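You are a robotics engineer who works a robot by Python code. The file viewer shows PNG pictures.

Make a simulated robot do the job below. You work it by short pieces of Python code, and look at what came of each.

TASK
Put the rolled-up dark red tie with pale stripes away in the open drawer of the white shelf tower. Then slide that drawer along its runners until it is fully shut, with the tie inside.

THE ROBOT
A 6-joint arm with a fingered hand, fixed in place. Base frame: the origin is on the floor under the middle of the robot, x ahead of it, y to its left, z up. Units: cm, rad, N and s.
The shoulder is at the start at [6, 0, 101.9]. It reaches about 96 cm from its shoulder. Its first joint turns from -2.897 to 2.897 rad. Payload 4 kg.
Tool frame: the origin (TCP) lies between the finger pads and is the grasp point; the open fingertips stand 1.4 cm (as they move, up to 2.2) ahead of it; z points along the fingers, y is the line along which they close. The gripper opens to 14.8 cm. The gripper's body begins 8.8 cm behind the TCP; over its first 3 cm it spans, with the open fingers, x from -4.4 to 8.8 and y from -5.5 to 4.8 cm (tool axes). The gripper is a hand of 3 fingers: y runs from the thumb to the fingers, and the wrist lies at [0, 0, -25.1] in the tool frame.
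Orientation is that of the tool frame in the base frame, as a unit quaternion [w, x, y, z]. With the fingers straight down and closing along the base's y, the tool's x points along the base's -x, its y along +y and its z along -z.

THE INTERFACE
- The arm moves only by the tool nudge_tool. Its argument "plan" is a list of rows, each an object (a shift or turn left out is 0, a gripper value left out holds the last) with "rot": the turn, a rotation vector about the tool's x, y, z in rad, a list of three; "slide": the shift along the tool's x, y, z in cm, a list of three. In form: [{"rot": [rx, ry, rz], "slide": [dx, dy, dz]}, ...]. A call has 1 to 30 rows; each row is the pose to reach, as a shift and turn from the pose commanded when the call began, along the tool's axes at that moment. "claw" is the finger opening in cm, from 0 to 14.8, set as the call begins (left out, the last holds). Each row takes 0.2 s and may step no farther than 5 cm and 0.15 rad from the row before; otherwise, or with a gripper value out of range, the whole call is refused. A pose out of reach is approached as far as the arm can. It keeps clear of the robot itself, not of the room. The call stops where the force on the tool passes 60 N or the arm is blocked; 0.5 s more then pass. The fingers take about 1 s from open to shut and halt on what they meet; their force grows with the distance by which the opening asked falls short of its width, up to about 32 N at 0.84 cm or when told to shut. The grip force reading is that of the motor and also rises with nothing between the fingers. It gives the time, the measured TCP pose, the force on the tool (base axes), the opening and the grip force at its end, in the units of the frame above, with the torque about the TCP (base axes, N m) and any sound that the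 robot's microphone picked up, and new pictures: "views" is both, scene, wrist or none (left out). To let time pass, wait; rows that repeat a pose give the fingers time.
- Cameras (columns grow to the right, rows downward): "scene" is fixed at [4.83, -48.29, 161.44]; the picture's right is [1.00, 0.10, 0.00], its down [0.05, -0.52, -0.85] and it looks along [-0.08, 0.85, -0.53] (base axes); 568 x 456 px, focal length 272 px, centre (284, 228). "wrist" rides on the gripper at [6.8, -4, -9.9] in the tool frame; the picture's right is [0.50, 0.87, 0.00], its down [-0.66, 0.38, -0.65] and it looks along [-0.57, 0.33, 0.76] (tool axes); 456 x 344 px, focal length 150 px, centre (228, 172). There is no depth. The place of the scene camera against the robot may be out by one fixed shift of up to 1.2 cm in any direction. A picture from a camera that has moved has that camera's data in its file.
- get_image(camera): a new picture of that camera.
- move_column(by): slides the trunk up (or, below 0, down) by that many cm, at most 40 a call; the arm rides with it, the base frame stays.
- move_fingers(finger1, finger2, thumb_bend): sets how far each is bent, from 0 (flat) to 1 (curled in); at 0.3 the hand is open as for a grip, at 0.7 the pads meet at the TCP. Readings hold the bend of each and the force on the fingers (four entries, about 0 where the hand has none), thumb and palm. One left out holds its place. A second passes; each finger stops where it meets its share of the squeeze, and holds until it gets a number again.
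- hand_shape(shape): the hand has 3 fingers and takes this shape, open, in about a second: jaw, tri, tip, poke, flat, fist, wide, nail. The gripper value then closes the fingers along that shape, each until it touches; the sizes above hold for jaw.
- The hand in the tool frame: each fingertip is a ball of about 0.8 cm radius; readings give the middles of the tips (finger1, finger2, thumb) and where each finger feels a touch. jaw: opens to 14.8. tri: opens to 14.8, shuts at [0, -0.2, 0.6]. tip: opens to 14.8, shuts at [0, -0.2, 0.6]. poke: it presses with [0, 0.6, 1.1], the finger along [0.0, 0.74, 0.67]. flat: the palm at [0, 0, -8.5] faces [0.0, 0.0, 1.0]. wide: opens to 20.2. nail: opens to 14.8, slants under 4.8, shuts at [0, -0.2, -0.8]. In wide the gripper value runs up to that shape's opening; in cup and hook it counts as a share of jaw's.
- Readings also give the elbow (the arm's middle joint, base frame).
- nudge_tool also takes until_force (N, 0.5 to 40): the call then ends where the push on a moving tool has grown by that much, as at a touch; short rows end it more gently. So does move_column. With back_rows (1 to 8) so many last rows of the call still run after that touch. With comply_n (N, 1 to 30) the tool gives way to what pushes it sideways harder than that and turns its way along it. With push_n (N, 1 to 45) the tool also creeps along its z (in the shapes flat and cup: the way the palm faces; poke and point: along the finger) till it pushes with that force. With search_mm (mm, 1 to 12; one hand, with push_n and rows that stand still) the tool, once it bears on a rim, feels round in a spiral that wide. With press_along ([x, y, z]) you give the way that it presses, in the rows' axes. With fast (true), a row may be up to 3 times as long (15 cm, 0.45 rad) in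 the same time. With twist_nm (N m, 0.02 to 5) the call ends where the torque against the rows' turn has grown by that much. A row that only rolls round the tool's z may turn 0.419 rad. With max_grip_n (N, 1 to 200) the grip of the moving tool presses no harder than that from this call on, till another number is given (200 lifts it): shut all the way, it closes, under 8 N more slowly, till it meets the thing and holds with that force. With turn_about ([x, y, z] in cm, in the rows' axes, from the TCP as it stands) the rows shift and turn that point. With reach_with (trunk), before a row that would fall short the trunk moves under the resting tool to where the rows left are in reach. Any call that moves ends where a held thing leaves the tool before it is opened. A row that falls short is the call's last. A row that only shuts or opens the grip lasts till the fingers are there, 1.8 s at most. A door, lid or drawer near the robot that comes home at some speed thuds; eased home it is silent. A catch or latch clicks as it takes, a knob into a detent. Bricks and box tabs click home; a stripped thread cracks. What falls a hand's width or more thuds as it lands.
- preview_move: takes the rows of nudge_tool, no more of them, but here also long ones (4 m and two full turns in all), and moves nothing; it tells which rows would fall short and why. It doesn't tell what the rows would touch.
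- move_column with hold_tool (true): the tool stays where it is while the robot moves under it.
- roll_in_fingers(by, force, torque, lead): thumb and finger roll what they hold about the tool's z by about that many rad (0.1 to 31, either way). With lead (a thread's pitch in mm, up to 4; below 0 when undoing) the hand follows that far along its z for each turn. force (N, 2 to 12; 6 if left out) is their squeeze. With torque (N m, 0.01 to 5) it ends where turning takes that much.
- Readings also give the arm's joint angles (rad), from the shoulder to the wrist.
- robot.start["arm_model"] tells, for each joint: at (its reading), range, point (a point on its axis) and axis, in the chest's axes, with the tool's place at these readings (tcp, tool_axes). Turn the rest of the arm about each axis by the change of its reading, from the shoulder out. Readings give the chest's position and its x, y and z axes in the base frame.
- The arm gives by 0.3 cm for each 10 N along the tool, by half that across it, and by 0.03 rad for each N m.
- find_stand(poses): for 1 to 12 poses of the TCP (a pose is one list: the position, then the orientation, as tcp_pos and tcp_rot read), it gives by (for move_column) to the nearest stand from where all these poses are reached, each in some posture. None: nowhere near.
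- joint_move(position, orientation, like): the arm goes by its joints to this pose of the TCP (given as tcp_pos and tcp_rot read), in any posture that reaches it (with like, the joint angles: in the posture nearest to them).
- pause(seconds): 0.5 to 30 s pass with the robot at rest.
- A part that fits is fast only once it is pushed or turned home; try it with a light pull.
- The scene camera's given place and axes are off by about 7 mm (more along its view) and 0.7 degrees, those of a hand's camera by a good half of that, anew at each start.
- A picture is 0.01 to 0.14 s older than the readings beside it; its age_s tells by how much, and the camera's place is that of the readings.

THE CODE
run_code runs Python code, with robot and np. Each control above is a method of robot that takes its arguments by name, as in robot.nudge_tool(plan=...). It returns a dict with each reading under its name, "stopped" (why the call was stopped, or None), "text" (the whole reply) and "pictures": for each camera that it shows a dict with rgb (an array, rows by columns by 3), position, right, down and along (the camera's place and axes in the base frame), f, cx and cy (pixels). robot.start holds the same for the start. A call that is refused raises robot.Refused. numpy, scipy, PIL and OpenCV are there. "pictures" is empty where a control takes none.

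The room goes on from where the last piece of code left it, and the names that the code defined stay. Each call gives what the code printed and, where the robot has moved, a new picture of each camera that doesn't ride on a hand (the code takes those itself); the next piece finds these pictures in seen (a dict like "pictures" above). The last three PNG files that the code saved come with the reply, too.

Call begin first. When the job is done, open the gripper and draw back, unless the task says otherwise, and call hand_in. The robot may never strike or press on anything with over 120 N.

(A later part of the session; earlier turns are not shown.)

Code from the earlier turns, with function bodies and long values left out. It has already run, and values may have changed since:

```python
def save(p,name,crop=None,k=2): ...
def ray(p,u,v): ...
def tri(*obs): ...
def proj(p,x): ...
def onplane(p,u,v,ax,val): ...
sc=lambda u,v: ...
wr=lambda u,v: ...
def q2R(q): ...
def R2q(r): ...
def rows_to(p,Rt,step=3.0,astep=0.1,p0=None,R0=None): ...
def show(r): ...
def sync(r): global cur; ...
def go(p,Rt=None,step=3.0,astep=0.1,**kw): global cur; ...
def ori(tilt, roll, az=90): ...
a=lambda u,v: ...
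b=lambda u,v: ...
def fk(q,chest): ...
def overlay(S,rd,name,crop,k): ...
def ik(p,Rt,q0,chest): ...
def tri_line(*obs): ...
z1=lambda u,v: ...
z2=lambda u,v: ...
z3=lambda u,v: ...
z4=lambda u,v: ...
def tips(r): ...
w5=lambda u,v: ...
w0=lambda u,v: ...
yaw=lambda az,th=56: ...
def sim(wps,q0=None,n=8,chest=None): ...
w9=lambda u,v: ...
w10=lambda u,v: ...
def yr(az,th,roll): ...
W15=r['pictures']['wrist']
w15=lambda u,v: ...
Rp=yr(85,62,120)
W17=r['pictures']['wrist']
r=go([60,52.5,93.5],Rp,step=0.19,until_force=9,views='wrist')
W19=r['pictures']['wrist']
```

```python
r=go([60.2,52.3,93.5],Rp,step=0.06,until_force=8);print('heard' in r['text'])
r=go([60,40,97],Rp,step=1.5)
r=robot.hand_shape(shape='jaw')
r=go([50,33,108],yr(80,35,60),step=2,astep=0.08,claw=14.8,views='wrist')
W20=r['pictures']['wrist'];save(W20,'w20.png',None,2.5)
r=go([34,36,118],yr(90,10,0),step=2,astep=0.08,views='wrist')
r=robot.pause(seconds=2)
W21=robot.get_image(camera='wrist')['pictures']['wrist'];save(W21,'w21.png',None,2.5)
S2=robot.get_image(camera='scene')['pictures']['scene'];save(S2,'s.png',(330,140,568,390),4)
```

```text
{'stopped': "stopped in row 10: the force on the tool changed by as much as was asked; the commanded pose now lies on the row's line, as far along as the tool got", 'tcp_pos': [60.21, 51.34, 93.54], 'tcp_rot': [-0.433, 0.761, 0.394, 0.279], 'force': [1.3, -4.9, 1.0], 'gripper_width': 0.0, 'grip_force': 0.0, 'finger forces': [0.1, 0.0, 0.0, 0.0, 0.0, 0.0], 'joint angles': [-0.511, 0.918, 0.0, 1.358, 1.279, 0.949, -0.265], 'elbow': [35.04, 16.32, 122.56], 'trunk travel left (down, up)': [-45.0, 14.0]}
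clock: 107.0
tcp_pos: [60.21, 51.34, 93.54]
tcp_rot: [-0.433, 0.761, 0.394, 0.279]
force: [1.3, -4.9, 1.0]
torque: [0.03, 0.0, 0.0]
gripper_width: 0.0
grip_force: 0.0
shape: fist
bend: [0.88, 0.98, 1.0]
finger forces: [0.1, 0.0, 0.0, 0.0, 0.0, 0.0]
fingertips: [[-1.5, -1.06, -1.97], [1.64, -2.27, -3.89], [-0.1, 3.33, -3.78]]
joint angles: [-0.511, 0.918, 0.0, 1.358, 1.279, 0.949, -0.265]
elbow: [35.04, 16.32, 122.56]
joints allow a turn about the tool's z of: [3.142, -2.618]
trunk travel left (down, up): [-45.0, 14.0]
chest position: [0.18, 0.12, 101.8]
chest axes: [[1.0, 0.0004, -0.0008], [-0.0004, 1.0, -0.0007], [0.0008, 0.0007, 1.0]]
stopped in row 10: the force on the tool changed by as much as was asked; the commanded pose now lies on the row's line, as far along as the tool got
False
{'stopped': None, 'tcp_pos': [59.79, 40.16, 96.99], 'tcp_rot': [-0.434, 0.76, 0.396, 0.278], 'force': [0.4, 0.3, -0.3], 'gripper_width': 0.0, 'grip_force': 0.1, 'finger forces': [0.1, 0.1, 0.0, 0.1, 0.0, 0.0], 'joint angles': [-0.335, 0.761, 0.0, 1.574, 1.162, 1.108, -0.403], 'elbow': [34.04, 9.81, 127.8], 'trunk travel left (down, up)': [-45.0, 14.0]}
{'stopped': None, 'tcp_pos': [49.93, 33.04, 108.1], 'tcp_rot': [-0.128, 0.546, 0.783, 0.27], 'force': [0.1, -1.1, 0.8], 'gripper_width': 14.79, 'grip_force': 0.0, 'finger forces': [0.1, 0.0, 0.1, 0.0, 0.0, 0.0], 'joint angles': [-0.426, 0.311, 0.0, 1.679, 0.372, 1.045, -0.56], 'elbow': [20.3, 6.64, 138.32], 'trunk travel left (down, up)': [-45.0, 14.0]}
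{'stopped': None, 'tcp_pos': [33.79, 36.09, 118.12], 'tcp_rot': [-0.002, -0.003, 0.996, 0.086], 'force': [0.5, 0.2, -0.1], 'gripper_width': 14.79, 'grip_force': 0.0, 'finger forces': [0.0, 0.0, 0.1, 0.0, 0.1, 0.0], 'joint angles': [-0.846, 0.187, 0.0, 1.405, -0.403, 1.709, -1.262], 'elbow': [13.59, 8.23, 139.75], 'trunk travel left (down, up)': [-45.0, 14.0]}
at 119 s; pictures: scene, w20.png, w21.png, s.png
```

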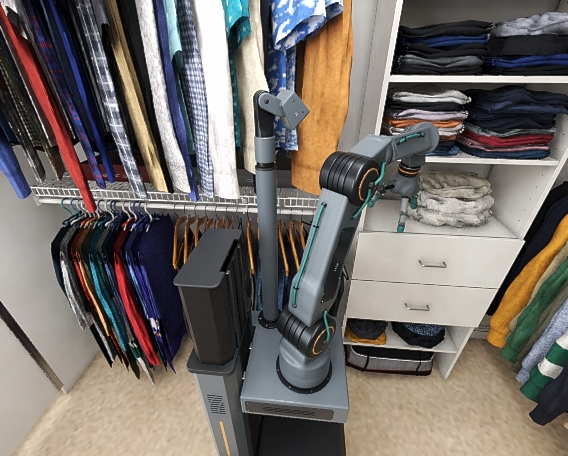

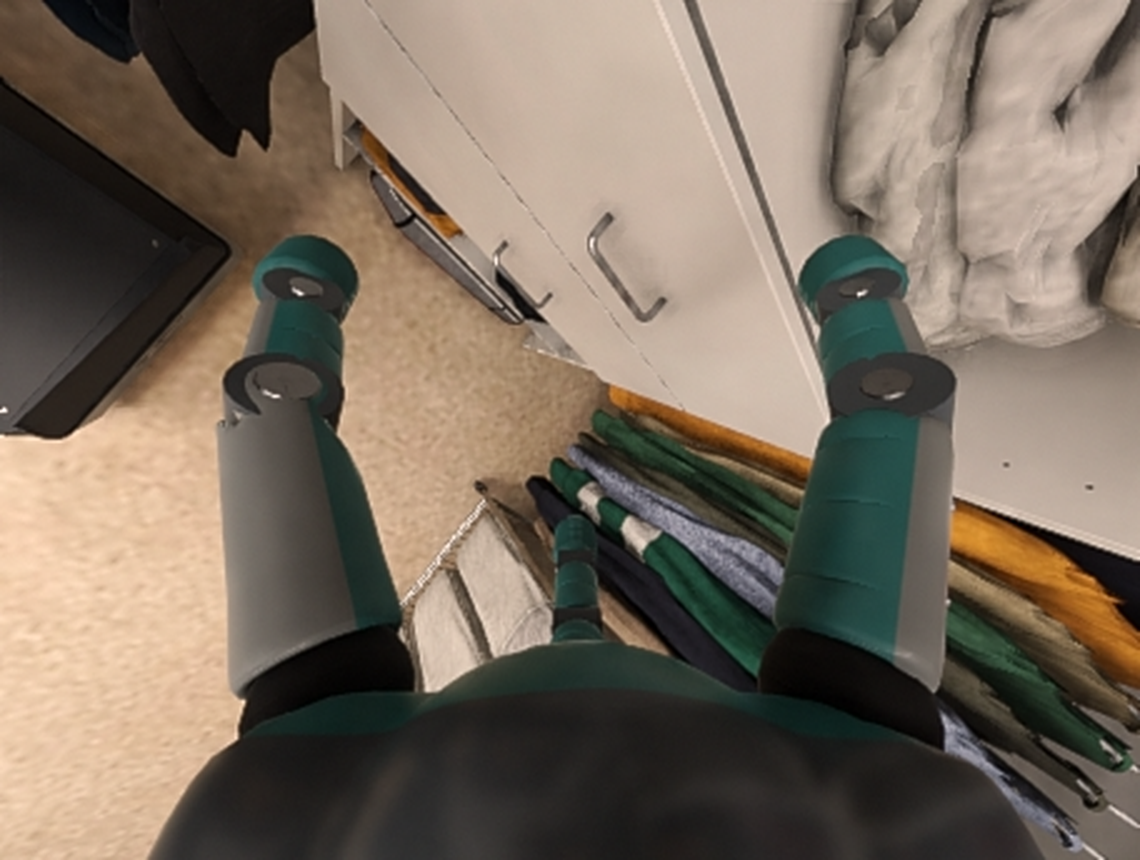

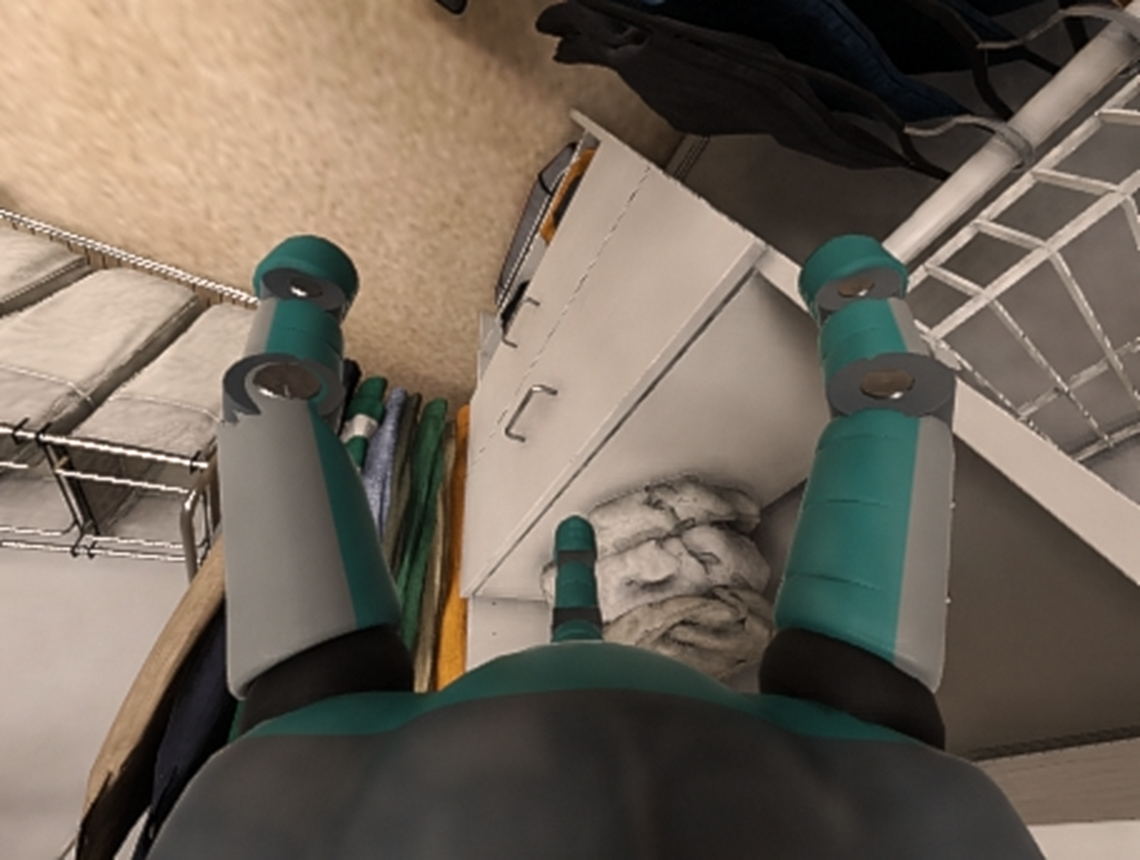

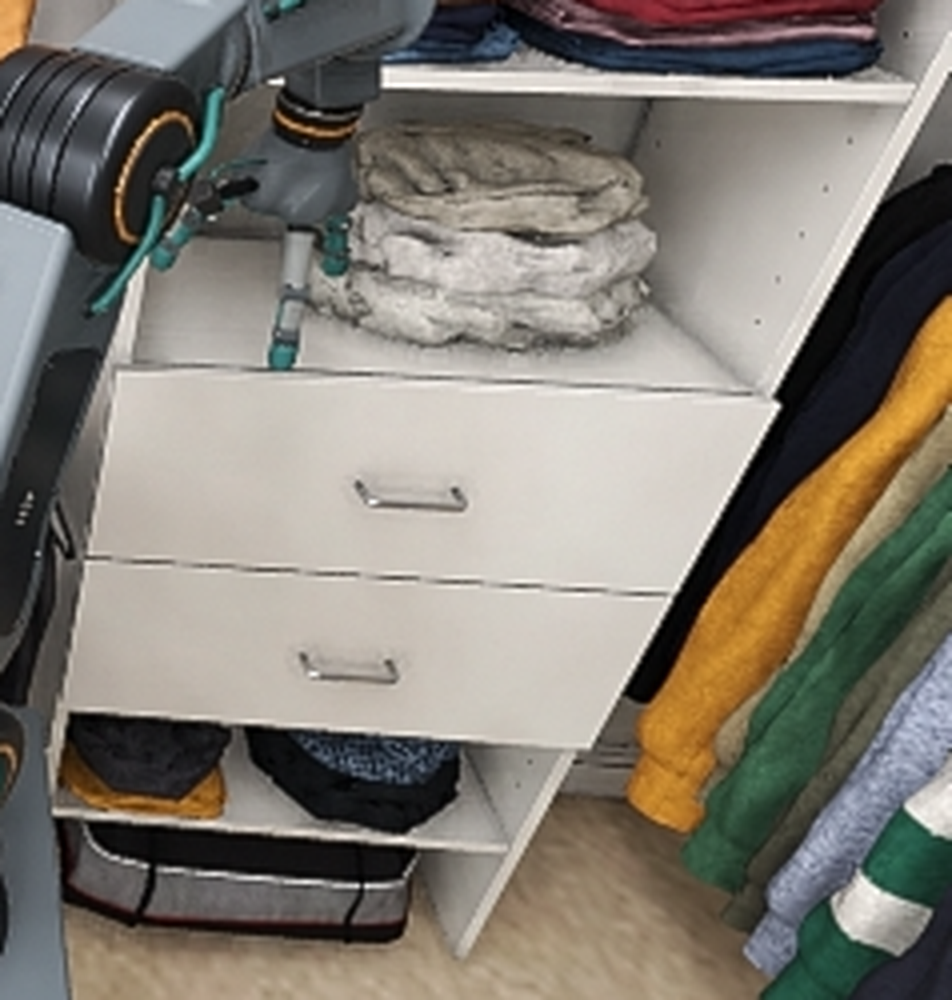

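Request:
hand_in()

```text
Handed in.
```

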